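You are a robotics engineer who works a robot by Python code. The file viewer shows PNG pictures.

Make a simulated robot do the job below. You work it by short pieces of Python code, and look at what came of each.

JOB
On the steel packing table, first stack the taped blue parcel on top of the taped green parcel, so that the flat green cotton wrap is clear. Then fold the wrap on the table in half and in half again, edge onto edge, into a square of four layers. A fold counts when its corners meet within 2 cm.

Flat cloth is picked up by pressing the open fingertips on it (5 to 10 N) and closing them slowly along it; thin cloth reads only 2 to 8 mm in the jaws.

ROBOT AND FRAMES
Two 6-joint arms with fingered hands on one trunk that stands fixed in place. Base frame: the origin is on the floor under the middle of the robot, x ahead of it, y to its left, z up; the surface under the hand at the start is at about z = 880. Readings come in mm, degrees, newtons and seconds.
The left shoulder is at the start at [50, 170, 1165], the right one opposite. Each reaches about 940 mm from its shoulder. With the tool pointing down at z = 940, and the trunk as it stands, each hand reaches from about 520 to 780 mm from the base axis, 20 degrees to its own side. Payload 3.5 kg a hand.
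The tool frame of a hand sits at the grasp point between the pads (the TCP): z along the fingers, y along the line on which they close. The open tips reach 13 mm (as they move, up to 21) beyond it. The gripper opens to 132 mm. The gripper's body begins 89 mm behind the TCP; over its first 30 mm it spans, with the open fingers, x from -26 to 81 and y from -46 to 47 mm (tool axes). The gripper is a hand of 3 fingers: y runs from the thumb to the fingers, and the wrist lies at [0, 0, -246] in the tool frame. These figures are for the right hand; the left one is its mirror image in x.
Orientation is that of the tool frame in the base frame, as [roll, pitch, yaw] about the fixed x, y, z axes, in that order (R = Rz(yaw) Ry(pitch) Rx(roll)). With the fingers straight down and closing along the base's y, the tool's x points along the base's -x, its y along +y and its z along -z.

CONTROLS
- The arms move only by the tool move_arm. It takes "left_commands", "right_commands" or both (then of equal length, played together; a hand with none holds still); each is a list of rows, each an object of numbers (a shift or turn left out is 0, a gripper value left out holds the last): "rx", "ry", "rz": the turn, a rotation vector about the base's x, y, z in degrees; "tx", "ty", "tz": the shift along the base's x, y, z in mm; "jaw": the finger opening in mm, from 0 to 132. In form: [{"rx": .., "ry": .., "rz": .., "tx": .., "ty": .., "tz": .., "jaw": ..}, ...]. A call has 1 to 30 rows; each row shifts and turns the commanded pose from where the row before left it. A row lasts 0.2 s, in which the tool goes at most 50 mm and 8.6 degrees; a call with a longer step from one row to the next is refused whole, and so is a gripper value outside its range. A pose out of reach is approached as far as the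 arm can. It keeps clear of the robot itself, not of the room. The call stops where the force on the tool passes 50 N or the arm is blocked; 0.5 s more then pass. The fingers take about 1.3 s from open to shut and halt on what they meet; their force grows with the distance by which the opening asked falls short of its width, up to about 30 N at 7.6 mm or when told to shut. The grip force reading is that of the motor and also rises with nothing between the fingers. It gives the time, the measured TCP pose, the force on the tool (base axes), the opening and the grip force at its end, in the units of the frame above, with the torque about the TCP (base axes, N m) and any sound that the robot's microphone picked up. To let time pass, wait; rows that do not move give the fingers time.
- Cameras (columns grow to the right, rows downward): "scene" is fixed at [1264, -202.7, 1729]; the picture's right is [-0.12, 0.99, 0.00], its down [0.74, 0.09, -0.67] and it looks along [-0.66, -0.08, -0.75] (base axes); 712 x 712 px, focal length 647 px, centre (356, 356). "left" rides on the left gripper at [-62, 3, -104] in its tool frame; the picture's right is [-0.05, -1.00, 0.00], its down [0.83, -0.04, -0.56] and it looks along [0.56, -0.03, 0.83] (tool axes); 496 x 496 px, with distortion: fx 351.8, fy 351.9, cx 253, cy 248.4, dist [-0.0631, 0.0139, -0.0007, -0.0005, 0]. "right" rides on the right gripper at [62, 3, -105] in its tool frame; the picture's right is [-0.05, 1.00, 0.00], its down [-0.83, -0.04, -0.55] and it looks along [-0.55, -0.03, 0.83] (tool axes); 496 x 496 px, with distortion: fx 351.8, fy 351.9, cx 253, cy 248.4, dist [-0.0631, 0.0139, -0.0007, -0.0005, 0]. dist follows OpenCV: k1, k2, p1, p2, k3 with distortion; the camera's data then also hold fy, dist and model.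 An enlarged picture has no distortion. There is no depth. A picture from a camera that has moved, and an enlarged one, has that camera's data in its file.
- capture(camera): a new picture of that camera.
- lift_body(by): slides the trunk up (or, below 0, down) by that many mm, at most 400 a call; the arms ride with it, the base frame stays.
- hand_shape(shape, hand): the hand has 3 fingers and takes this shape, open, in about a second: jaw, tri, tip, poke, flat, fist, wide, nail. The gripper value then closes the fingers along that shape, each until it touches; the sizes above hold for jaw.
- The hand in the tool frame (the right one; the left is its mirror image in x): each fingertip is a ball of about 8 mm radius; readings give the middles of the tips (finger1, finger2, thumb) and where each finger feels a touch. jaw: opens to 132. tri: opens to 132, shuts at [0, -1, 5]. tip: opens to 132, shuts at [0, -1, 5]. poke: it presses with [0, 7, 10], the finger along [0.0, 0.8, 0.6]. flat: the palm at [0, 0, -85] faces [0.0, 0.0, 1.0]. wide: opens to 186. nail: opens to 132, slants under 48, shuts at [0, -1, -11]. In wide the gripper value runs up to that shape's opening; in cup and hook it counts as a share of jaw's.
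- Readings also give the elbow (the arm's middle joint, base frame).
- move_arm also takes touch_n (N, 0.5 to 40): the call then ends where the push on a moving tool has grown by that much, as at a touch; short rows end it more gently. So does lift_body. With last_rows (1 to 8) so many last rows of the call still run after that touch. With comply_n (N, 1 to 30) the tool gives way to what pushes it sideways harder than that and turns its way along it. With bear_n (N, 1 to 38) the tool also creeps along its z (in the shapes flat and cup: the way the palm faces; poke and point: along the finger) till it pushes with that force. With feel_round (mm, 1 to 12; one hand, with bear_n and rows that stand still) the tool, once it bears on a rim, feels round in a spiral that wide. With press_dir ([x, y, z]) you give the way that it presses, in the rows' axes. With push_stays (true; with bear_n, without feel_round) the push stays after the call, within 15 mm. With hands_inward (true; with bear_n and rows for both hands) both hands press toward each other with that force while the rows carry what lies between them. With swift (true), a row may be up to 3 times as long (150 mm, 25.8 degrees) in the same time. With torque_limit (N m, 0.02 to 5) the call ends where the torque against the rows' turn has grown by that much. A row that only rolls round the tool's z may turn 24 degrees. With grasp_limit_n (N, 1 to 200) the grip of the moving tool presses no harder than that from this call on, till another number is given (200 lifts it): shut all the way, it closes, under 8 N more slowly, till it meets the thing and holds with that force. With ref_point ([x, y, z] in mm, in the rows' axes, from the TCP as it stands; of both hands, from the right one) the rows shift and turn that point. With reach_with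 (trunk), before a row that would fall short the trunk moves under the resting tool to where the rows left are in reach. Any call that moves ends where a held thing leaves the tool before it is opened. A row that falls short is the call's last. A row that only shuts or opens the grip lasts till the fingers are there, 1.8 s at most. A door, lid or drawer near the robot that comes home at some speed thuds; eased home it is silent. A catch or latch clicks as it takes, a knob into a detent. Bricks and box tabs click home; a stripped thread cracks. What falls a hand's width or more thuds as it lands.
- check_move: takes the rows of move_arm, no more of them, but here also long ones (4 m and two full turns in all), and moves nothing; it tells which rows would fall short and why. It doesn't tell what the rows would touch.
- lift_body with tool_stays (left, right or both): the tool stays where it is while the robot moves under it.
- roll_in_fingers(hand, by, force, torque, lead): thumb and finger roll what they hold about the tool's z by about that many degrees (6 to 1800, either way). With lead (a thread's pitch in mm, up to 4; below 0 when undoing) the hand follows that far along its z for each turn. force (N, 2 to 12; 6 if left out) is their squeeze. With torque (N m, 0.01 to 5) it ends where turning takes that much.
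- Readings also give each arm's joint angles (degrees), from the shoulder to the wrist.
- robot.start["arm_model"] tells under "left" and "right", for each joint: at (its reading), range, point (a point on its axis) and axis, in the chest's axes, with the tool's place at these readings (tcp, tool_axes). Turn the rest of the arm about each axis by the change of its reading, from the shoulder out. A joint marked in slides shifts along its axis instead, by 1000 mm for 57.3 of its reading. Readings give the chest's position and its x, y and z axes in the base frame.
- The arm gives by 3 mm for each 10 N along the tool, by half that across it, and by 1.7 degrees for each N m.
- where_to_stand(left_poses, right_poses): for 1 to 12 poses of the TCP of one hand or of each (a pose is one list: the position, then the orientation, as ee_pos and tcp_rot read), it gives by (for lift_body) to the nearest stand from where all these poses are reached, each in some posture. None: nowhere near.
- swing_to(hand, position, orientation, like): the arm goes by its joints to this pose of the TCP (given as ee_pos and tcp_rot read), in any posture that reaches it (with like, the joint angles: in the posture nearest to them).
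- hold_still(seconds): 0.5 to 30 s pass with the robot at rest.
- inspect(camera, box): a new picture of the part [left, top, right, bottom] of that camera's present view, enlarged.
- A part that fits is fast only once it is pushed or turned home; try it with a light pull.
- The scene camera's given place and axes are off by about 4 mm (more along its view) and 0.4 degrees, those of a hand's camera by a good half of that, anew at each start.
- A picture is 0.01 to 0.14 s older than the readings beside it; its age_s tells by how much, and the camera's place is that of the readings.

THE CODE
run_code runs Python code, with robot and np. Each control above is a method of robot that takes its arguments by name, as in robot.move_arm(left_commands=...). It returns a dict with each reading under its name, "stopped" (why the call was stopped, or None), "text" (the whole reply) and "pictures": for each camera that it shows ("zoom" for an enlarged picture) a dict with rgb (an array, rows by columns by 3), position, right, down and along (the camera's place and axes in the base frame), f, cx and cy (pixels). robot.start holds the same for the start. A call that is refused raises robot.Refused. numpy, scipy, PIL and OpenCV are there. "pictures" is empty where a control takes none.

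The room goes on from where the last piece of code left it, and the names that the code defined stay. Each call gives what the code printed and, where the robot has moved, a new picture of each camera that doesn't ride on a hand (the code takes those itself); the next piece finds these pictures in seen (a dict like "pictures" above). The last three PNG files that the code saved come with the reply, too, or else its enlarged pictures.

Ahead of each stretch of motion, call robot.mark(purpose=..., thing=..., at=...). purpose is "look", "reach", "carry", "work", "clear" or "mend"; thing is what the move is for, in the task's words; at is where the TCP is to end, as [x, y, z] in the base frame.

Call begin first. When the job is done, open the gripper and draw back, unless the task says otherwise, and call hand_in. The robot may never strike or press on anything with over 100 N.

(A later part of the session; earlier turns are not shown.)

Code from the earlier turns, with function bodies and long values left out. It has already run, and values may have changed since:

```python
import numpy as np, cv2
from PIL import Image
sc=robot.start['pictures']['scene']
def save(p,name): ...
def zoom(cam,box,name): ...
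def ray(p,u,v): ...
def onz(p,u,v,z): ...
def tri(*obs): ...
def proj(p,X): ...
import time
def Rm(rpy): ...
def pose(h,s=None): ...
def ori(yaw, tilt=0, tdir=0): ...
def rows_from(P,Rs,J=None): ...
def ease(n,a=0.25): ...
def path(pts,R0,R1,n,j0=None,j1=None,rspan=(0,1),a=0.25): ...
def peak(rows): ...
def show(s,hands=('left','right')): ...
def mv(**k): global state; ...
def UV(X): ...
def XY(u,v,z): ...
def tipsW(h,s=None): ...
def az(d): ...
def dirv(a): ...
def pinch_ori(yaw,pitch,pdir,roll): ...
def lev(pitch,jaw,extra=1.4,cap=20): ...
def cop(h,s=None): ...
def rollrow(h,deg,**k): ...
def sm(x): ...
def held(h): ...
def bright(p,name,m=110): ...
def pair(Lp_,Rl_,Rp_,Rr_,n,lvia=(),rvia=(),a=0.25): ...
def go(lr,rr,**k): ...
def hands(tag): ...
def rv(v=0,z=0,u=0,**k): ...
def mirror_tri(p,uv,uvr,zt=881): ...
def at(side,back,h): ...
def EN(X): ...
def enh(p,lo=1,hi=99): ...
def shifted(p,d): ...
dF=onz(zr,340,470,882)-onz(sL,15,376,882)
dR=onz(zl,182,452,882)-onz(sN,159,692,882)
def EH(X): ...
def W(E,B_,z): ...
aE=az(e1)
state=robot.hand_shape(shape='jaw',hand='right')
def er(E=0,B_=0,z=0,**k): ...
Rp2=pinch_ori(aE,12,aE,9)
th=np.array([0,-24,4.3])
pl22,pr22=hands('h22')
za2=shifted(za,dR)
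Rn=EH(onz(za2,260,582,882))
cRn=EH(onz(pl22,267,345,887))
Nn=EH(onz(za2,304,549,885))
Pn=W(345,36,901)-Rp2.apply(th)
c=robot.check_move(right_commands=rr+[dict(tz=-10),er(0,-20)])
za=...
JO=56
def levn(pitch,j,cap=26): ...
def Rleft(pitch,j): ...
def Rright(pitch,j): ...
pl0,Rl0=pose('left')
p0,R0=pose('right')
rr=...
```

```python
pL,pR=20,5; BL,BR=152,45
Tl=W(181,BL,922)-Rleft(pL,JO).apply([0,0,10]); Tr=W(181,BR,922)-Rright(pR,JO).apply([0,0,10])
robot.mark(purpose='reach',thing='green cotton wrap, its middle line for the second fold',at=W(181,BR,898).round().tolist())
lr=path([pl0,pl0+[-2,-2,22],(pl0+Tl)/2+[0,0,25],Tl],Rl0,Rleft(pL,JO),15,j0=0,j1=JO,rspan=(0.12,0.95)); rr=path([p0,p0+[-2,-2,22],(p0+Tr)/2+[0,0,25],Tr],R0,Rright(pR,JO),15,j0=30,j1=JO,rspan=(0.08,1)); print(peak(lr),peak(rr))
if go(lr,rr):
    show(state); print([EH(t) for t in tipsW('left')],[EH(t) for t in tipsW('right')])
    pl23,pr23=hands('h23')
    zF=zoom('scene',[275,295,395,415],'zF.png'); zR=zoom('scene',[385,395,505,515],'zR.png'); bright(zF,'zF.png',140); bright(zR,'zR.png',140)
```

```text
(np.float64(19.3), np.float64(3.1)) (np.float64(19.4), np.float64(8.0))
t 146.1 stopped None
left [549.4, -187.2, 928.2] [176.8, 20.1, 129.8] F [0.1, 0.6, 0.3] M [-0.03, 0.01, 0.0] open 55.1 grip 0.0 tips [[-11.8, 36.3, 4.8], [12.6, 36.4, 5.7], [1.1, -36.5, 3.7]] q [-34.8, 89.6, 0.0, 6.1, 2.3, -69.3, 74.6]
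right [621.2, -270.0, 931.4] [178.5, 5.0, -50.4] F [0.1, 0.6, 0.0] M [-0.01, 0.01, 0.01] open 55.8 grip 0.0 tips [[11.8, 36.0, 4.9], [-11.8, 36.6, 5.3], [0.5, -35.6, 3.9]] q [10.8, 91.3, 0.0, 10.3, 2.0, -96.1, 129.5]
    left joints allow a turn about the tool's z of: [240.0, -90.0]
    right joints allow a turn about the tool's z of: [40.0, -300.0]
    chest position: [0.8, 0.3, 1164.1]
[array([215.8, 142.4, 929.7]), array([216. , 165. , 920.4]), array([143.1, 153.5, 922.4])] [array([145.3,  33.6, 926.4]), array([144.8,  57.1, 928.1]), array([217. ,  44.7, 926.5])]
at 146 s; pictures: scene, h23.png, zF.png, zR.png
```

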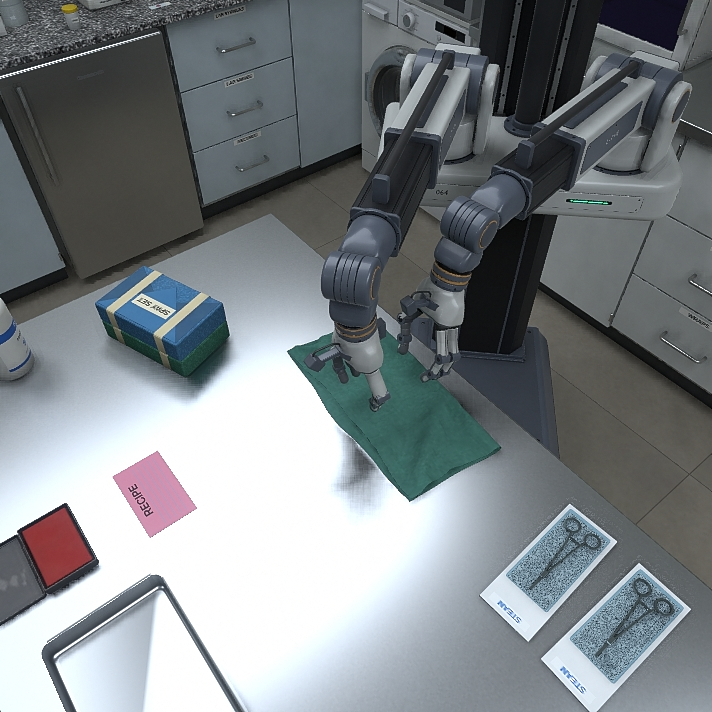

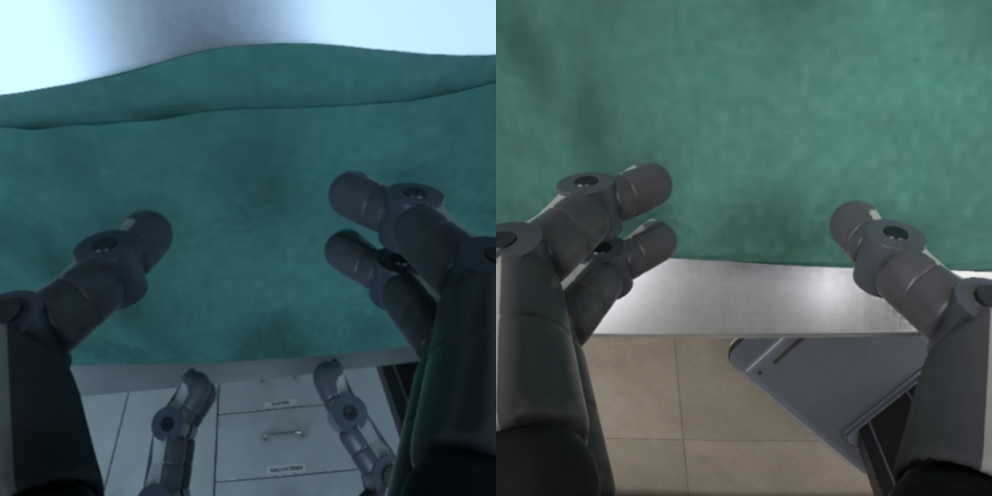

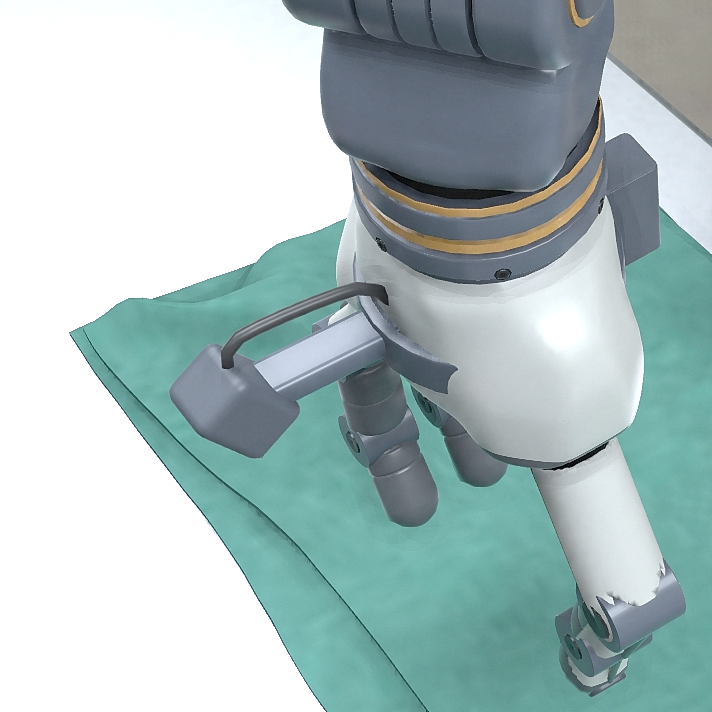

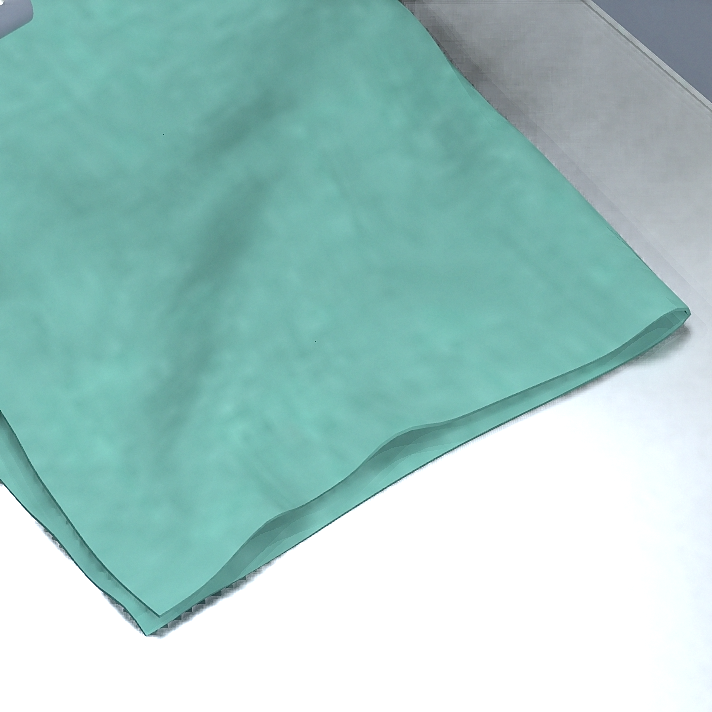

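```python
tr=tipsW('right'); print(proj(zF,tr[0]),proj(zF,tr[1]),tr[0]-onz(zF,409,499,tr[0][2]),tr[1]-onz(zF,478,460,tr[1][2]))
zt=zoom('scene',[385,320,465,400],'zt.png'); tl=tipsW('left'); print([proj(zt,t) for t in tl])
dM=(dF+dR)/2; print(dM)
pts={'F':onz(zF,69,333,882),'L':onz(zF,82,329,885),'R':onz(zR,146,636,882),'N':onz(zR,161,616,885),'cR':onz(zR,690,313,887),'cF':onz(sc,366.5,312,887)}
for k,X in pts.items(): print(k,EH(X+dM))
print(np.linalg.norm(pts['F']-pts['L']),np.linalg.norm(pts['R']-pts['N']))
for uv in [(60,127),(250,109),(440,95)]: print('top edge',EH(onz(pr23,*uv,885)))
for uv in [(60,87),(280,43),(440,55)]: print('bottom edge',EH(onz(pr23,*uv,882)))
for uv in [(200,259),(320,266)]: print('crease',EH(onz(pl23,*uv,887)))
```

```text
[399.9 492. ] [471.3 450.8] [-2.3 -2.9  0. ] [-3.2 -2.3  0. ]
[array([336.6, 501.8]), array([431.6, 483. ]), array([148.6, 255.9])]
[-4.4 -4.8  0. ]
F [  1.3   2.5 882. ]
L [  4.5   5.4 885. ]
R [360.7   7.7 882. ]
N [359.5  12.9 885. ]
cR [364.5 180.5 887. ]
cF [  0.6 172.7 887. ]
5.267098551928646 6.123804619798771
top edge [258.3  19.4 885. ]
top edge [179.6  17.7 885. ]
top edge [102.4  15.7 885. ]
bottom edge [254.    4.7 882. ]
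bottom edge [167.1  -5.1 882. ]
bottom edge [104.8   1.4 882. ]
crease [203.9 179.4 887. ]
crease [146.4 178.4 887. ]
at 146 s; pictures: zt.png
```

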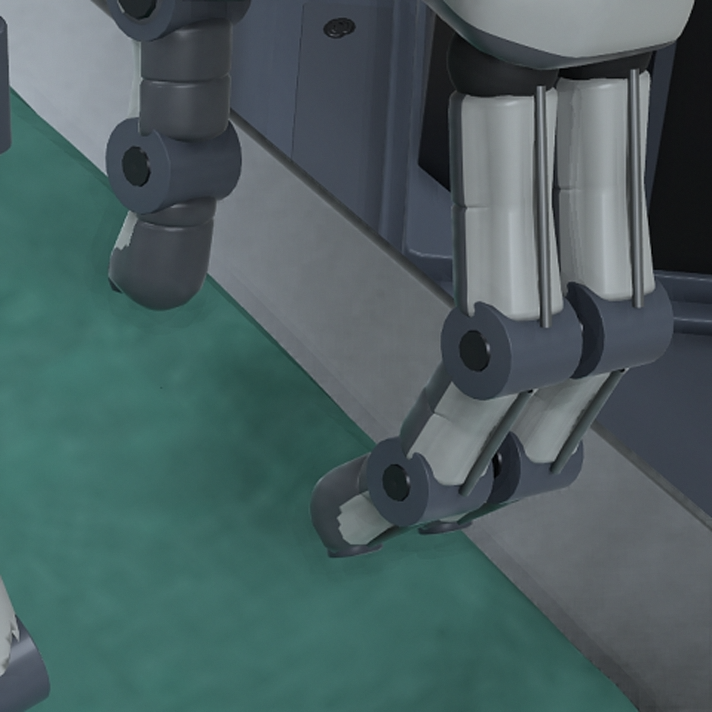

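```python
robot.mark(purpose='work',thing='green cotton wrap: pinch its middle line for the second fold',at=W(186,BR,898).round().tolist())
def midE(h):
    t=np.array([EH(x) for x in tipsW(h)]); f=t[0] if t[0,2]<t[1,2] else t[1]; return (f[0]+t[2,0])/2, min(t[:,2]), t[2,1]
ml,mr=midE('left'),midE('right'); print(ml,mr)
dl=(188-ml[0],BL-ml[2],896.5-ml[1]); dr=(186-mr[0],BR+1-mr[2],897.5-mr[1])
w=[0.25,0.4,0.35]
mv(left_commands=[er(dl[0]*a,dl[1]*a,dl[2]*a) for a in w],right_commands=[er(dr[0]*a,dr[1]*a,dr[2]*a) for a in w])
mv(left_commands=[dict(tz=-2)]*5,right_commands=[dict(tz=-2)]*5,touch_n=3)
mv(left_commands=[dict()]*5,right_commands=[dict()]*5,bear_n=8,press_dir=[0,0,-1],push_stays=True); show(state)
print([EH(t) for t in tipsW('left')],cop('left')); print([EH(t) for t in tipsW('right')],cop('right'))
pl24,pr24=hands('h24')
```

```text
(np.float64(179.50403459917908), np.float64(920.433545169987), np.float64(153.48841613576323)) (np.float64(181.1620050531983), np.float64(926.4306650692313), np.float64(44.67746770806545))
t 150.2 stopped None
left [556.9, -183.3, 897.5] [176.9, 20.4, 129.7] F [1.0, -0.1, 7.7] M [0.02, 0.08, -0.05] open 55.6 grip 0.1 tips [[-11.8, 36.3, 4.8], [12.6, 36.4, 5.7], [1.1, -36.5, 3.7]] q [-33.8, 86.1, 0.0, 6.4, 2.9, -65.8, 73.3]
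right [623.3, -265.4, 894.5] [178.7, 4.9, -50.3] F [0.1, -1.4, 7.2] M [-0.1, 0.03, 0.0] open 56.0 grip 0.0 tips [[11.8, 36.0, 4.9], [-11.8, 36.6, 5.3], [0.4, -37.0, 3.5]] q [10.4, 87.8, 0.0, 10.4, 2.1, -92.4, 129.8]
    left_mean force: [0.04, -0.47, 5.93]
    left_still pressing with: 8
    left_touch: [-, [16.3, 36.4, 14.1], [6.0, -41.6, 13.5]]
    right_mean force: [0.07, -0.4, 6.16]
    right_still pressing with: 8
    left joints allow a turn about the tool's z of: [240.0, -90.0]
    right joints allow a turn about the tool's z of: [40.0, -300.0]
    chest position: [0.7, -0.9, 1162.9]
[array([224. , 140.5, 899. ]), array([224.2, 163.1, 889.6]), array([151.3, 151.7, 891.8])] (array([15.4, -8.1,  6.6]), array([ 0. , -0.5,  5.9]))
[array([149.9,  35.7, 889.4]), array([149.4,  59.2, 891.1]), array([223. ,  47. , 890.1])] (array([ 9.7, 13.5, 11.5]), array([ 0.1, -0.4,  6.2]))
at 150 s; pictures: scene, h24.png
```

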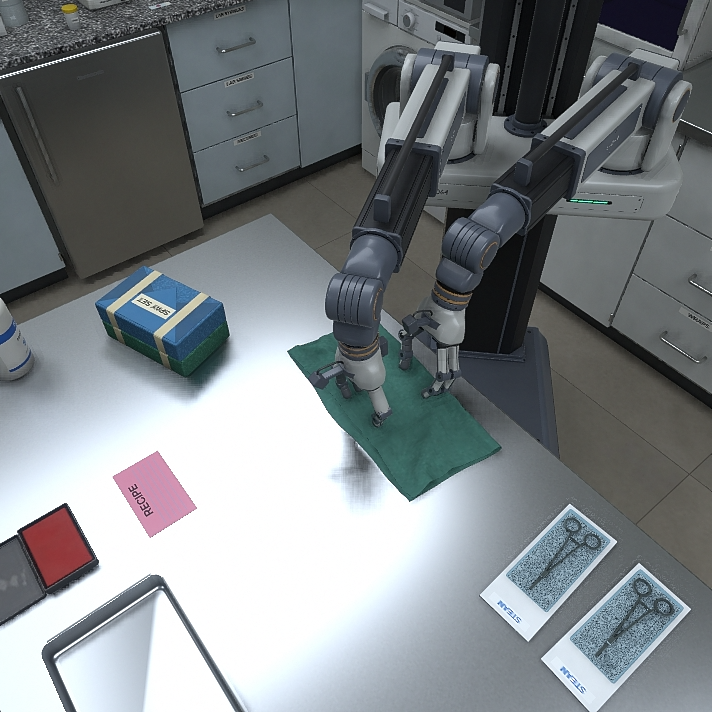

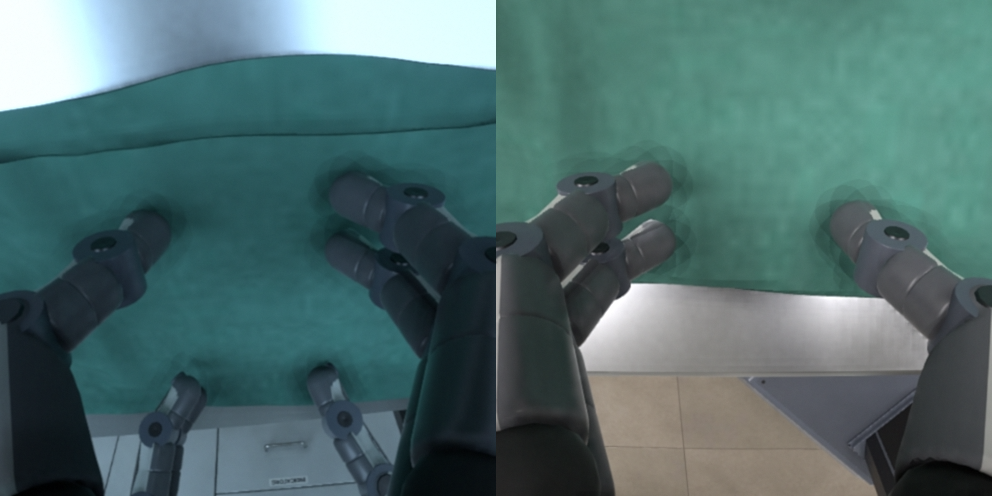

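```python
js=np.linspace(56,0,15)
al=[levn(pL,j,30) for j in js]; ar=[levn(pR,j,30) for j in js]
lr=[rollrow('left',al[i]-al[i-1],jaw=float(js[i])) for i in range(1,15)]+[dict(jaw=0)]*2
rr=[rollrow('right',ar[i]-ar[i-1],jaw=float(js[i])) for i in range(1,15)]+[dict(jaw=0)]*2
mv(left_commands=lr,right_commands=rr,bear_n=8,press_dir=[0,0,-1],grasp_limit_n=15); show(state)
print([EH(t) for t in tipsW('left')]); print([EH(t) for t in tipsW('right')])
pl25,pr25=hands('h25')
za=zoom('scene',[270,290,510,530],'za.png'); bright(za,'za.png',140)
```

```text
t 153.8 stopped None
left [556.5, -183.0, 896.5] [171.6, 19.9, 129.7] F [0.8, 0.9, 7.4] M [0.12, -0.01, 0.0] open 8.8 grip 14.8 tips [[-11.5, 9.3, 4.6], [12.1, 8.3, 3.0], [-0.5, -6.1, 1.6]] q [-36.2, 85.7, 0.0, 6.2, -3.8, -64.5, 78.5]
right [624.4, -266.2, 893.2] [177.3, 4.8, -50.3] F [-0.8, 0.2, 8.4] M [-0.07, -0.01, -0.02] open 8.1 grip 15.2 tips [[11.9, 7.6, 3.0], [-12.1, 6.4, 2.1], [0.1, -6.9, 0.5]] q [9.9, 87.6, 0.0, 10.6, 1.1, -93.0, 130.3]
    left_mean force: [1.83, 0.34, 8.52]
    left_touch: [-, [15.7, 6.7, 11.4], -]
    right_mean force: [-1.09, 0.4, 9.0]
    left joints allow a turn about the tool's z of: [250.0, -90.0]
    right joints allow a turn about the tool's z of: [40.0, -300.0]
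    chest position: [0.7, -0.6, 1162.9]
[array([197.3, 141.2, 897.4]), array([196.1, 163.9, 890.7]), array([181.6, 151.8, 894.3])]
[array([178.6,  34.1, 889.6]), array([179.9,  58. , 892.4]), array([193.3,  45.7, 892.4])]
at 154 s; pictures: scene, h25.png, za.png
```

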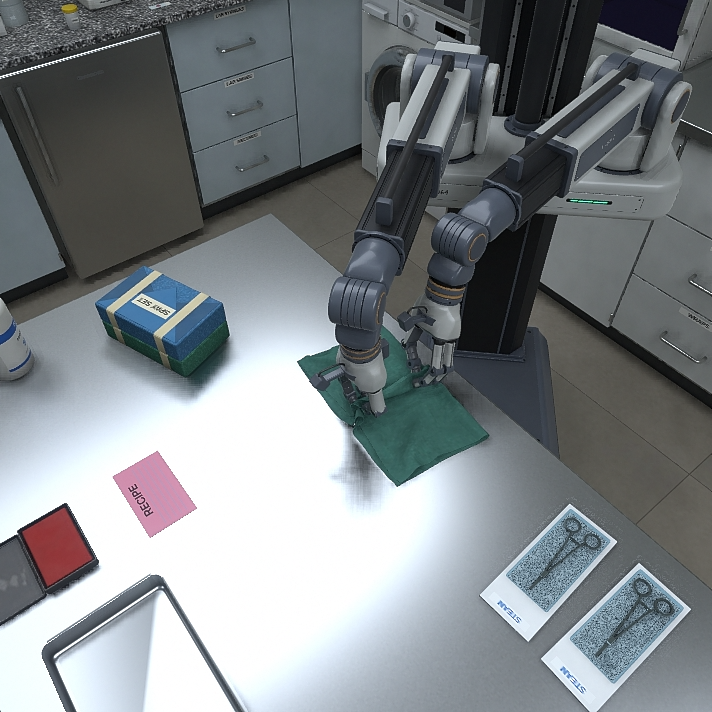

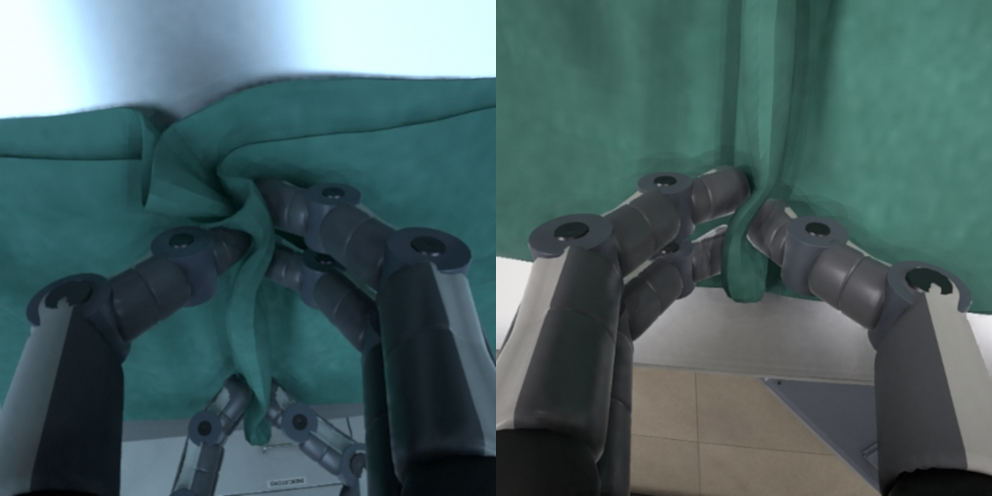

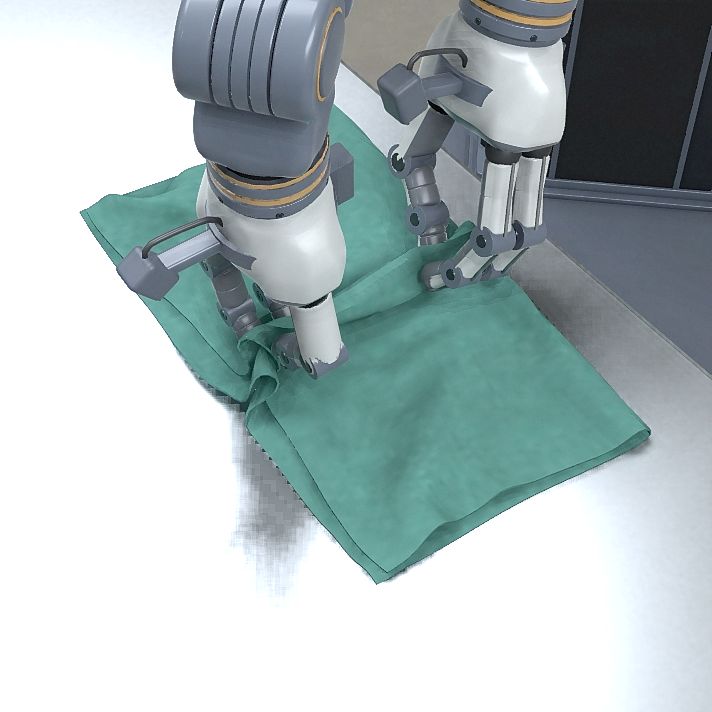

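```python
dS=np.array([-2,-2.7,0])
old={k:EH(X+dS) for k,X in pts.items()}
new={'F':onz(za,80,212,882),'L':onz(za,87,210,885),'R':onz(za,378,584,882),'N':onz(za,387,573,885),'cR':onz(za,650,432,887)}
for k,X in new.items(): print(k,EH(X+dS),EH(X+dS)-old[k])
zr=robot.inspect(camera='right',box=[110,60,350,300])['pictures']['zoom']
zl=robot.inspect(camera='left',box=[140,120,340,320])['pictures']['zoom']
Image.fromarray(np.hstack([enh(zr),enh(zl)])).save('hz.png')
zq=zoom('scene',[330,380,390,440],'zq.png'); bright(zq,'zq.png',130)
```

```text
F [ 35.6   5.8 882. ] [31.2  3.3  0. ]
L [ 38.9   8.9 885. ] [31.2  3.4  0. ]
R [333.4   7.7 882. ] [-30.5  -0.1   0. ]
N [332.1  14.  885. ] [-30.6   1.    0. ]
cR [340.  179.8 887. ] [-27.6  -0.8  -0. ]
at 154 s; pictures: hz.png, zq.png
```

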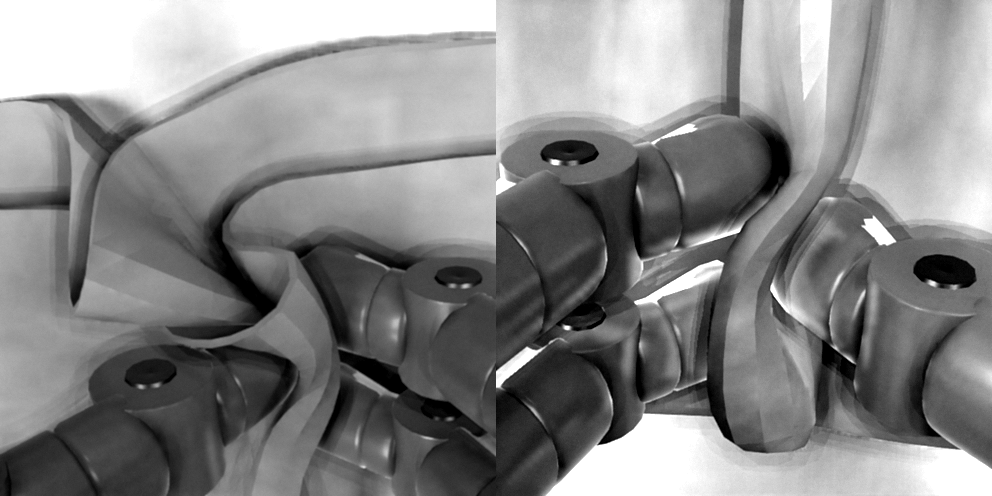

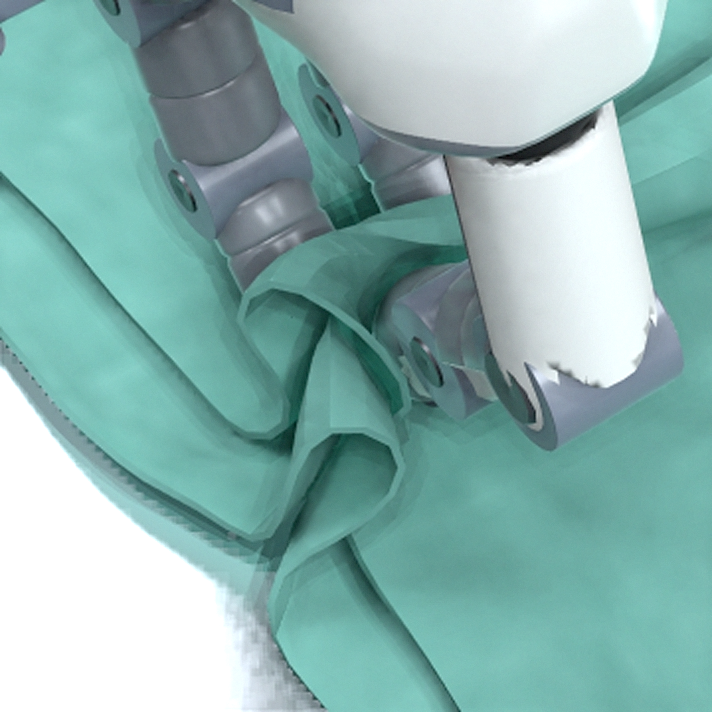

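```python
pl0,Rl0=pose('left'); p0,R0=pose('right'); print(EH(pl0),EH(p0))
def lead(deg): return ori(0,deg,aE)*ori(0).inv()
RlN=ori(aE+90,pL,aE-90); RrN=ori(aE-90,pR,aE+90)
ELs,ERs=EH(pl0),EH(p0)
def both(E,z): return W(E+1.5,ELs[1],z+2),W(E-1.5,ERs[1],z)
way=[(196,925),(250,988),(330,1046),(372,1058)]
LW=[pl0]+[both(*w)[0] for w in way]; RW=[p0]+[both(*w)[1] for w in way]
RlT=lead(20)*RlN; RrT=lead(20)*RrN
lr=path(LW,Rl0,RlT,18,rspan=(0.1,1)); rr=path(RW,R0,RrT,18,rspan=(0.1,1)); print(peak(lr),peak(rr))
c=robot.check_move(left_commands=lr,right_commands=rr); print(c['text'])
robot.mark(purpose='work',thing='green cotton wrap: second fold, raise the middle line so the halves meet',at=RW[-1].round().tolist())
if 'every row is in reach' in c['text']:
    mv(left_commands=lr[:5],right_commands=rr[:5]); show(state)
    pl26,pr26=hands('h26')
    za=zoom('scene',[290,290,510,510],'za.png'); bright(za,'za.png',140)
```

```text
[187.4 153.1 896.5] [186.4  45.7 893.2]
(np.float64(18.0), np.float64(0.9)) (np.float64(18.3), np.float64(1.7))
every row is in reach
left fingertips at the last pose, as now bent (base frame): [[714.0, -67.0, 1059.0], [702.0, -48.0, 1052.0], [696.0, -67.0, 1053.0]]
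right fingertips at the last pose, as now bent (base frame): [[768.0, -162.0, 1048.0], [753.0, -143.0, 1051.0], [770.0, -144.0, 1056.0]]
t 155.7 stopped None
left [573.9, -165.7, 946.8] [170.3, 19.8, 128.8] F [1.1, -0.7, 0.3] M [0.0, 0.05, 0.02] open 6.6 grip 6.7 tips [[-11.5, 9.3, 4.6], [12.2, 9.4, 4.0], [0.0, -7.3, 2.1]] q [-34.1, 91.2, 0.0, 6.4, -3.9, -69.5, 75.3]
right [639.8, -253.3, 945.6] [-179.7, 5.1, -50.0] F [0.1, 0.0, 0.2] M [-0.01, -0.02, -0.01] open 3.8 grip 14.3 tips [[11.7, 7.5, 3.5], [-11.3, 7.2, 4.2], [0.2, -6.3, 1.5]] q [9.5, 92.5, 0.0, 10.9, 3.7, -96.0, 130.8]
    left joints allow a turn about the tool's z of: [240.0, -90.0]
    right joints allow a turn about the tool's z of: [40.0, -300.0]
    chest position: [-0.0, 0.1, 1164.0]
at 156 s; pictures: scene, h26.png, za.png
```

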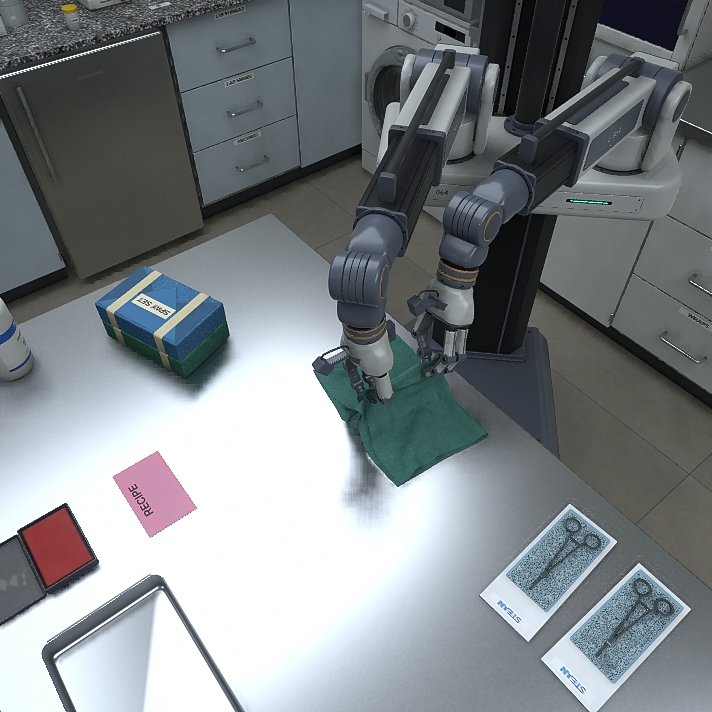

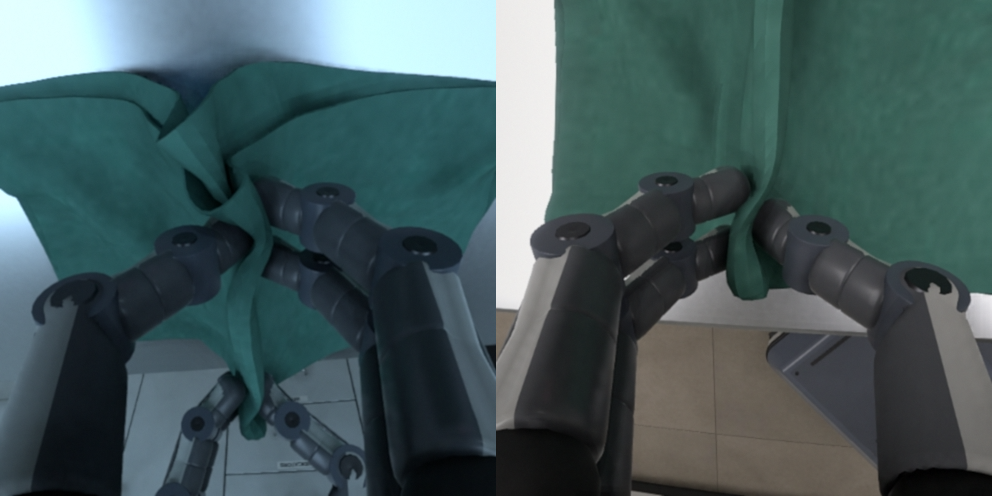

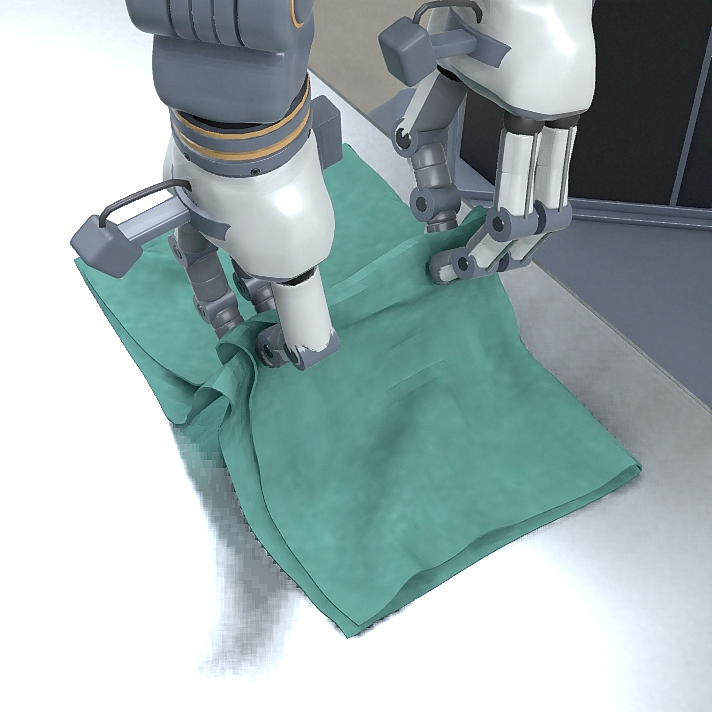

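```python
mv(left_commands=lr[5:],right_commands=rr[5:]); show(state)
time.sleep(1.0)
pl27,pr27=hands('h27')
za=zoom('scene',[340,340,540,540],'za.png'); bright(za,'za.png',120)
```

```text
t 158.9 stopped None
left [699.8, -63.1, 1055.8] [159.4, 18.9, 123.0] F [-0.5, -0.6, -0.1] M [-0.02, -0.02, 0.01] open 6.5 grip 6.6 tips [[-11.5, 9.3, 4.6], [12.2, 9.4, 4.0], [0.0, -7.3, 2.1]] q [-22.2, 100.8, 0.0, 9.6, -7.0, -73.9, 59.1]
right [765.4, -148.7, 1055.8] [-159.9, 5.0, -48.7] F [0.5, 0.6, -0.1] M [0.01, -0.02, 0.0] open 3.8 grip 15.2 tips [[11.7, 7.5, 3.5], [-11.3, 7.2, 4.2], [0.2, -6.3, 1.5]] q [4.2, 100.4, 0.0, 14.7, 17.6, -89.4, 136.8]
    left joints allow a turn about the tool's z of: [230.0, -110.0]
    right joints allow a turn about the tool's z of: [30.0, -300.0]
    chest position: [0.3, 0.3, 1164.1]
at 160 s; pictures: scene, h27.png, za.png
```

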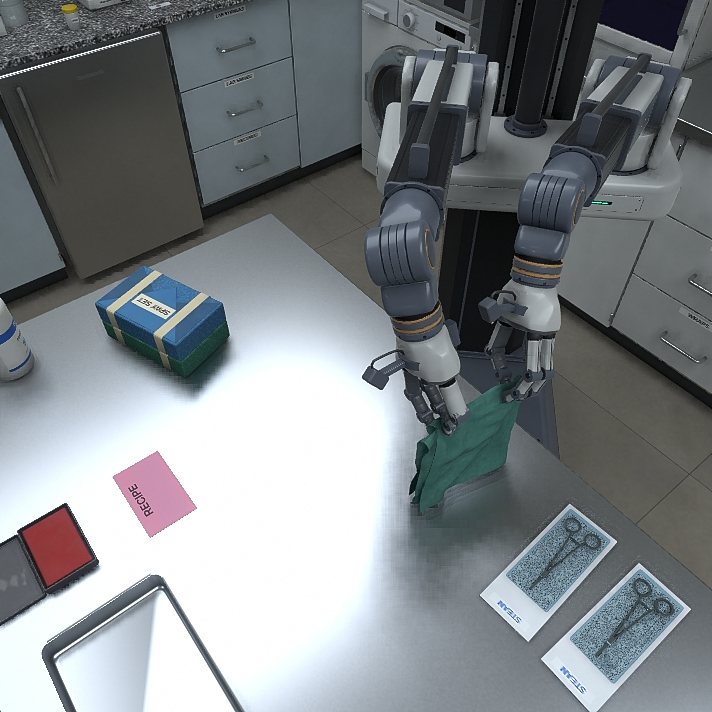

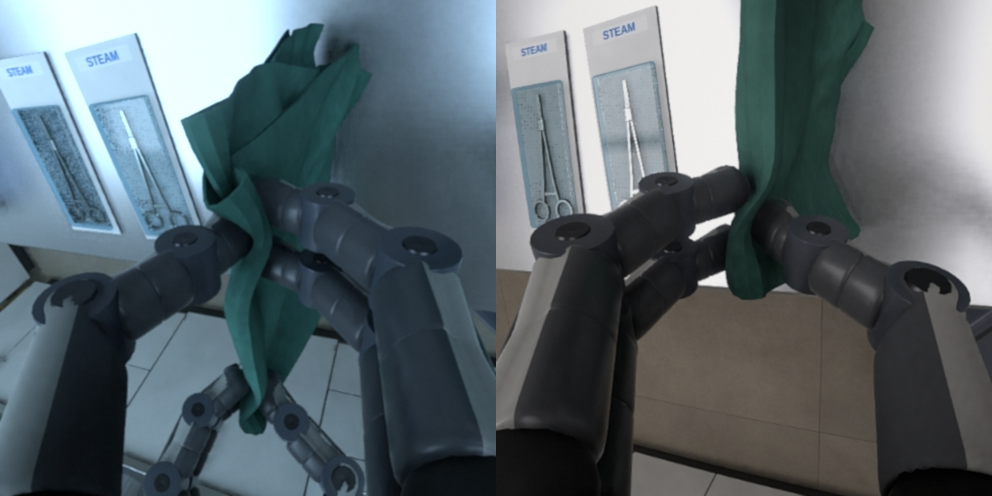

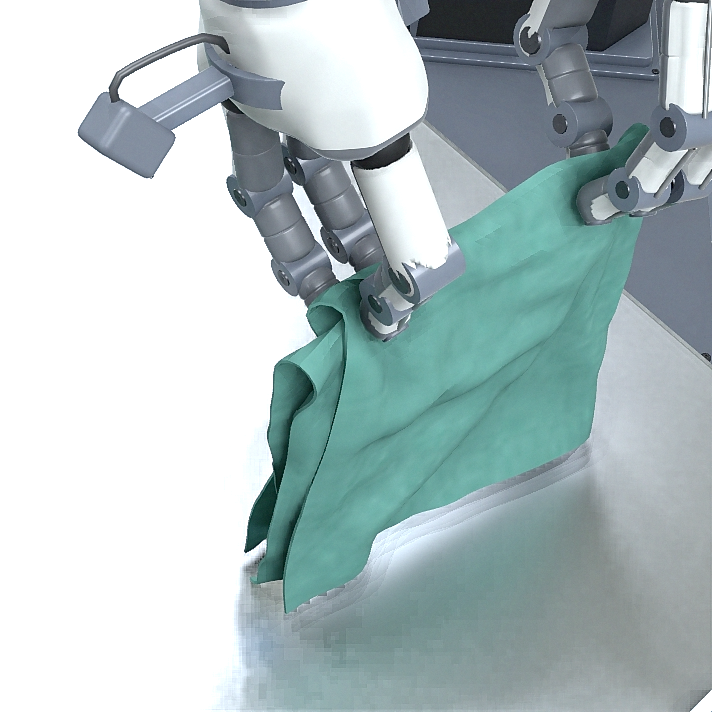

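```python
zr=robot.inspect(camera='right',box=[240,0,400,160])['pictures']['zoom']
zl=robot.inspect(camera='left',box=[200,0,450,250])['pictures']['zoom']
Image.fromarray(np.hstack([enh(zr),enh(zl)])).save('hz.png')
zq=zoom('scene',[395,455,465,525],'zq.png'); bright(zq,'zq.png',100)
zaS=shifted(za,dS)
for a in [(245,551),(255,582),(284,612),(272,516)]:
    for b in [(358,45),(371,75),(322,25),(288,30)]:
        X,e=tri((zaS,*a),(pr27,*b)); print(a,b,EH(X),e)
print(EH(tri((zaS,590,440),(pl27,362,235))[0]),tri((zaS,590,440),(pl27,362,235))[1])
```

```text
(245, 551) (358, 45) [356.8  12.9 888.8] [1.6, 1.6]
(245, 551) (371, 75) [345.9  30.5 860.5] [8.0, 8.0]
(245, 551) (322, 25) [373.3  -2.5 927.8] [1.3, 1.3]
(245, 551) (288, 30) [384.3  -7.2 951. ] [5.7, 5.7]
(255, 582) (358, 45) [359.4  17.5 862.4] [1.1, 1.1]
(255, 582) (371, 75) [347.5  37.2 829.7] [8.2, 8.2]
(255, 582) (322, 25) [377.5   0.4 906.5] [0.8, 0.8]
(255, 582) (288, 30) [389.3  -4.8 932.4] [5.6, 5.6]
(284, 612) (358, 45) [364.1  26.3 832.9] [3.5, 3.5]
(284, 612) (371, 75) [350.6  49.4 792.6] [4.3, 4.3]
(284, 612) (322, 25) [383.7   6.9 883.1] [3.5, 3.5]
(284, 612) (288, 30) [396.5   1.3 911.4] [1.9, 1.9]
(272, 516) (358, 45) [357.6  15.5 912.6] [5.4, 5.4]
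(272, 516) (371, 75) [347.2  32.6 884.2] [0.3, 0.3]
(272, 516) (322, 25) [372.8   1.3 947.2] [5.3, 5.3]
(272, 516) (288, 30) [382.8  -2.8 966.7] [1.1, 1.1]
[350.  205.6 800. ] [14.6, 14.6]
at 160 s; pictures: hz.png, zq.png
```

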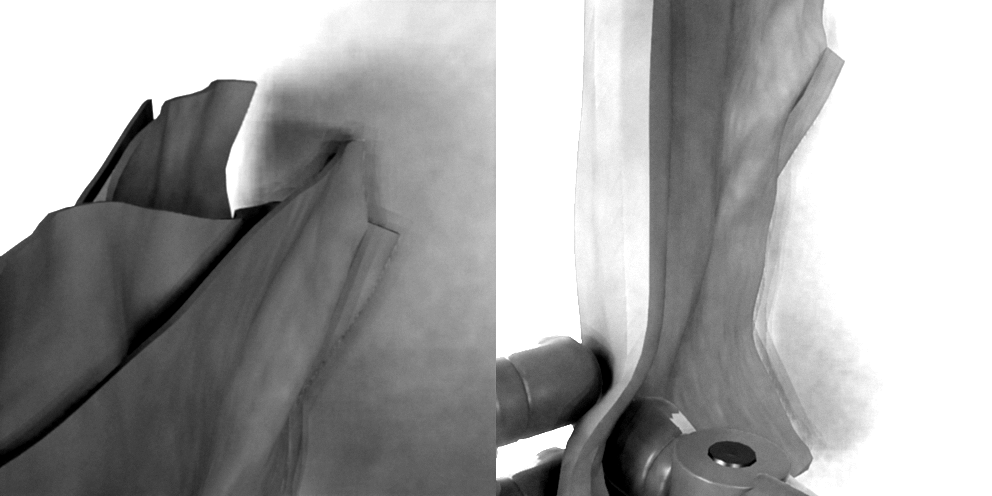

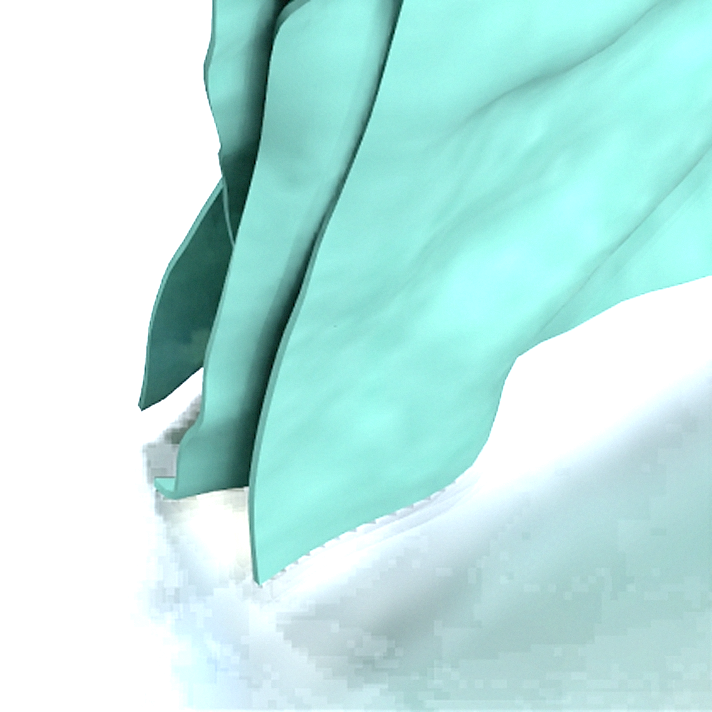

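```python
robot.mark(purpose='work',thing='green cotton wrap: second fold, lay the two halves down on each other',at=W(170,BR,908).round().tolist())
rows=[er(-46,0,-11),er(-40,0,-26),er(-18,0,-17)]
if go(rows,rows):
    show(state); print(EH(pose('left')[0]),EH(pose('right')[0]))
    pl28,pr28=hands('h28')
    za=zoom('scene',[320,330,520,530],'za.png'); bright(za,'za.png',120)
```

```text
t 160.9 stopped None
left [620.4, -130.0, 1002.0] [159.1, 18.8, 122.7] F [-0.2, -0.7, -1.0] M [0.0, -0.01, -0.01] open 6.5 grip 6.3 tips [[-11.5, 9.3, 4.6], [12.2, 9.4, 4.0], [0.0, -7.3, 2.1]] q [-32.0, 95.9, 0.0, 6.8, -11.9, -70.6, 69.6]
right [685.4, -215.4, 999.8] [-159.8, 5.0, -48.7] F [-0.9, -0.2, 0.3] M [-0.01, 0.03, 0.05] open 3.8 grip 15.1 tips [[11.7, 7.5, 3.5], [-11.3, 7.2, 4.2], [0.2, -6.3, 1.5]] q [11.2, 96.3, 0.0, 10.2, 18.9, -87.7, 128.9]
    left joints allow a turn about the tool's z of: [240.0, -100.0]
    right joints allow a turn about the tool's z of: [40.0, -300.0]
    chest position: [0.1, 0.2, 1164.1]
[ 270.5  153.  1002. ] [265.8  45.7 999.8]
at 161 s; pictures: scene, h28.png, za.png
```

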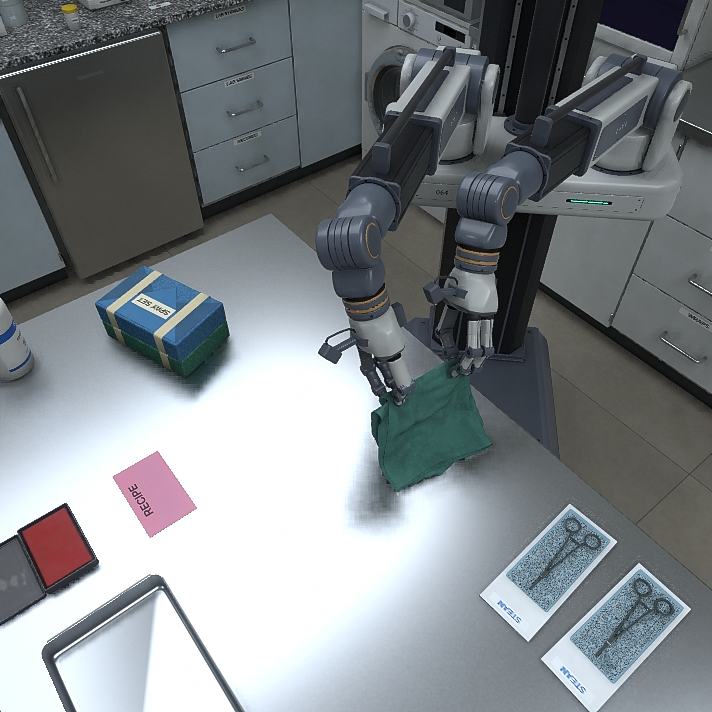

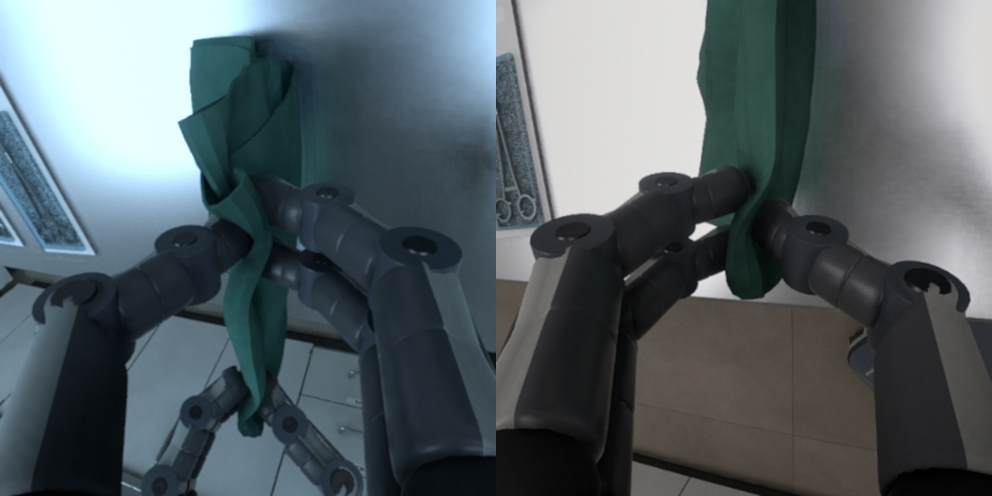

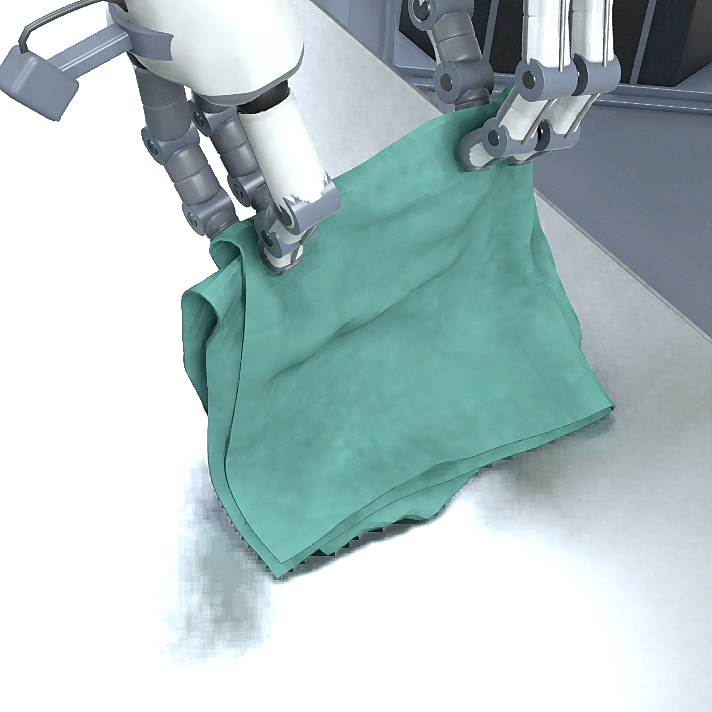

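```python
zq=zoom('scene',[375,440,455,520],'zq.png'); bright(zq,'zq.png',110)
zq2=zoom('scene',[430,400,510,480],'zq2.png'); bright(zq2,'zq2.png',110)
zr=robot.inspect(camera='right',box=[160,10,330,180])['pictures']['zoom']
zl=robot.inspect(camera='left',box=[130,60,330,260])['pictures']['zoom']
Image.fromarray(np.hstack([enh(zr),enh(zl)])).save('hz.png')
zaS=shifted(za,dS)
for k,uv,z_ in [('R',(278,577),888),('N',(284,565),890),('lowcorner',(330,554),883),('low',(430,520),882),('low',(478,470),882),('cR',(614,408),890)]: print(k,EH(onz(zaS,*uv,z_)))
```

```text
R [343.7   1.1 888. ]
N [341.4   5.7 890. ]
lowcorner [344.5  27.5 883. ]
low [354.1  73.1 882. ]
low [345.8 105.7 882. ]
cR [357.  171.2 890. ]
at 161 s; pictures: zq.png, zq2.png, hz.png
```

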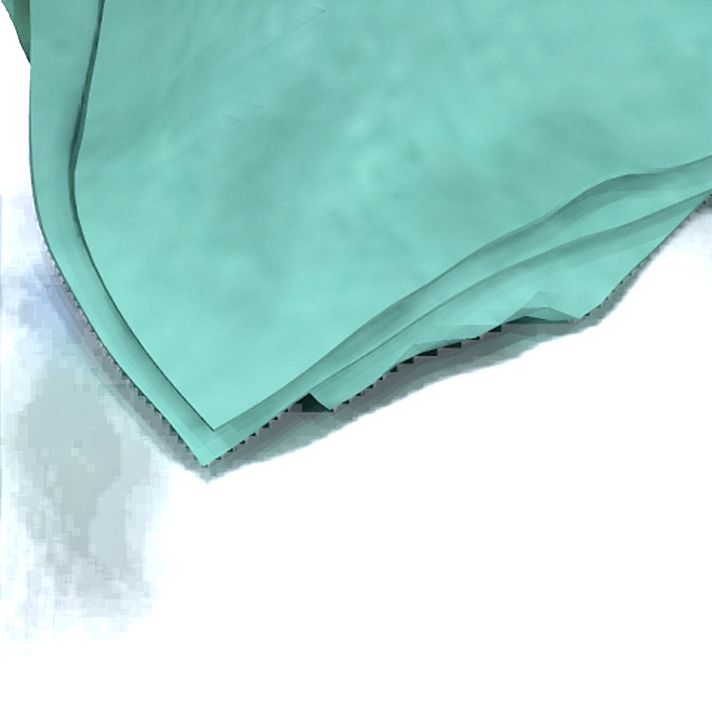

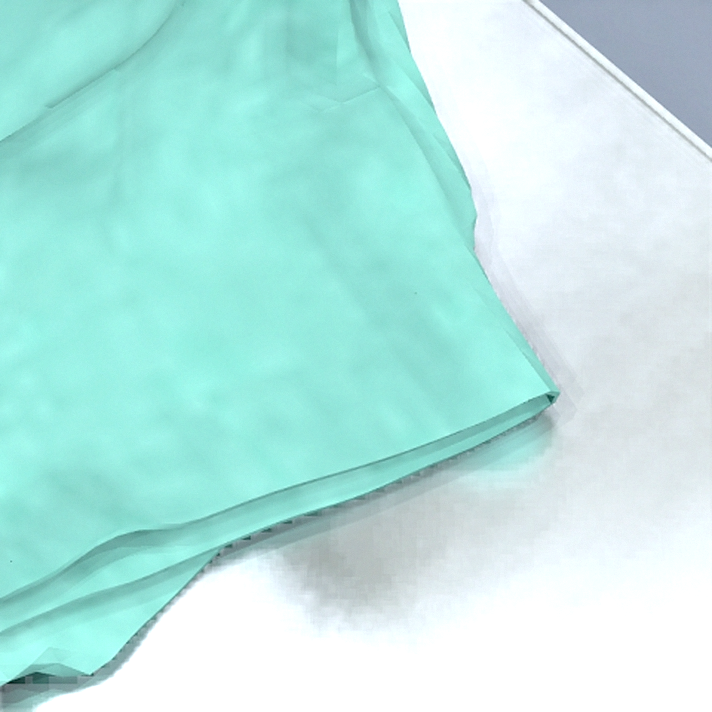

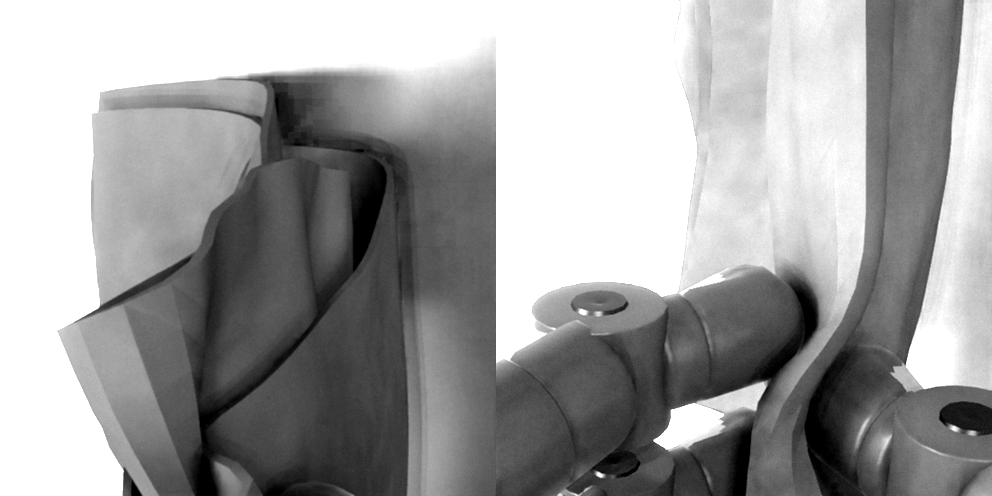

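```python
robot.mark(purpose='mend',thing='green cotton wrap: raise the second fold again to free a tucked corner',at=W(360,BR,1092).round().tolist())
pl0,Rl0=pose('left'); p0,R0=pose('right')
RlT=lead(16)*RlN; RrT=lead(16)*RrN
lr=path([pl0,W(330,154,1062),W(361,155,1093)],Rl0,RlT,8,a=0.35); rr=path([p0,W(326,45.5,1060),W(358,45,1092)],R0,RrT,8,a=0.35)
if go(lr,rr):
    show(state); time.sleep(1.5)
    pl29,pr29=hands('h29')
    za=zoom('scene',[370,350,530,510],'za.png'); bright(za,'za.png',110)
    zr=robot.inspect(camera='right',box=[170,0,400,230])['pictures']['zoom']
    zl=robot.inspect(camera='left',box=[180,0,440,260])['pictures']['zoom']
    Image.fromarray(np.hstack([enh(zr),enh(zl)])).save('hz.png')
```

```text
t 163.8 stopped None
left [688.1, -70.8, 1092.9] [163.0, 19.3, 124.1] F [1.3, -0.7, 0.5] M [0.02, 0.02, -0.04] open 6.7 grip 9.8 tips [[-11.5, 9.3, 4.6], [12.2, 9.4, 4.0], [0.0, -7.3, 2.1]] q [-22.1, 104.7, 0.0, 10.0, -4.0, -79.3, 59.0]
right [757.0, -155.4, 1092.9] [-164.1, 4.8, -48.7] F [-1.4, 1.4, 0.1] M [-0.03, -0.02, 0.04] open 3.8 grip 15.2 tips [[11.7, 7.5, 3.5], [-11.3, 7.2, 4.2], [0.2, -6.3, 1.5]] q [3.9, 103.9, 0.0, 15.4, 14.6, -95.5, 138.0]
    left joints allow a turn about the tool's z of: [230.0, -110.0]
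    right joints allow a turn about the tool's z of: [30.0, -310.0]
    chest position: [0.3, 0.3, 1164.0]
at 165 s; pictures: scene, h29.png, za.png, hz.png
```

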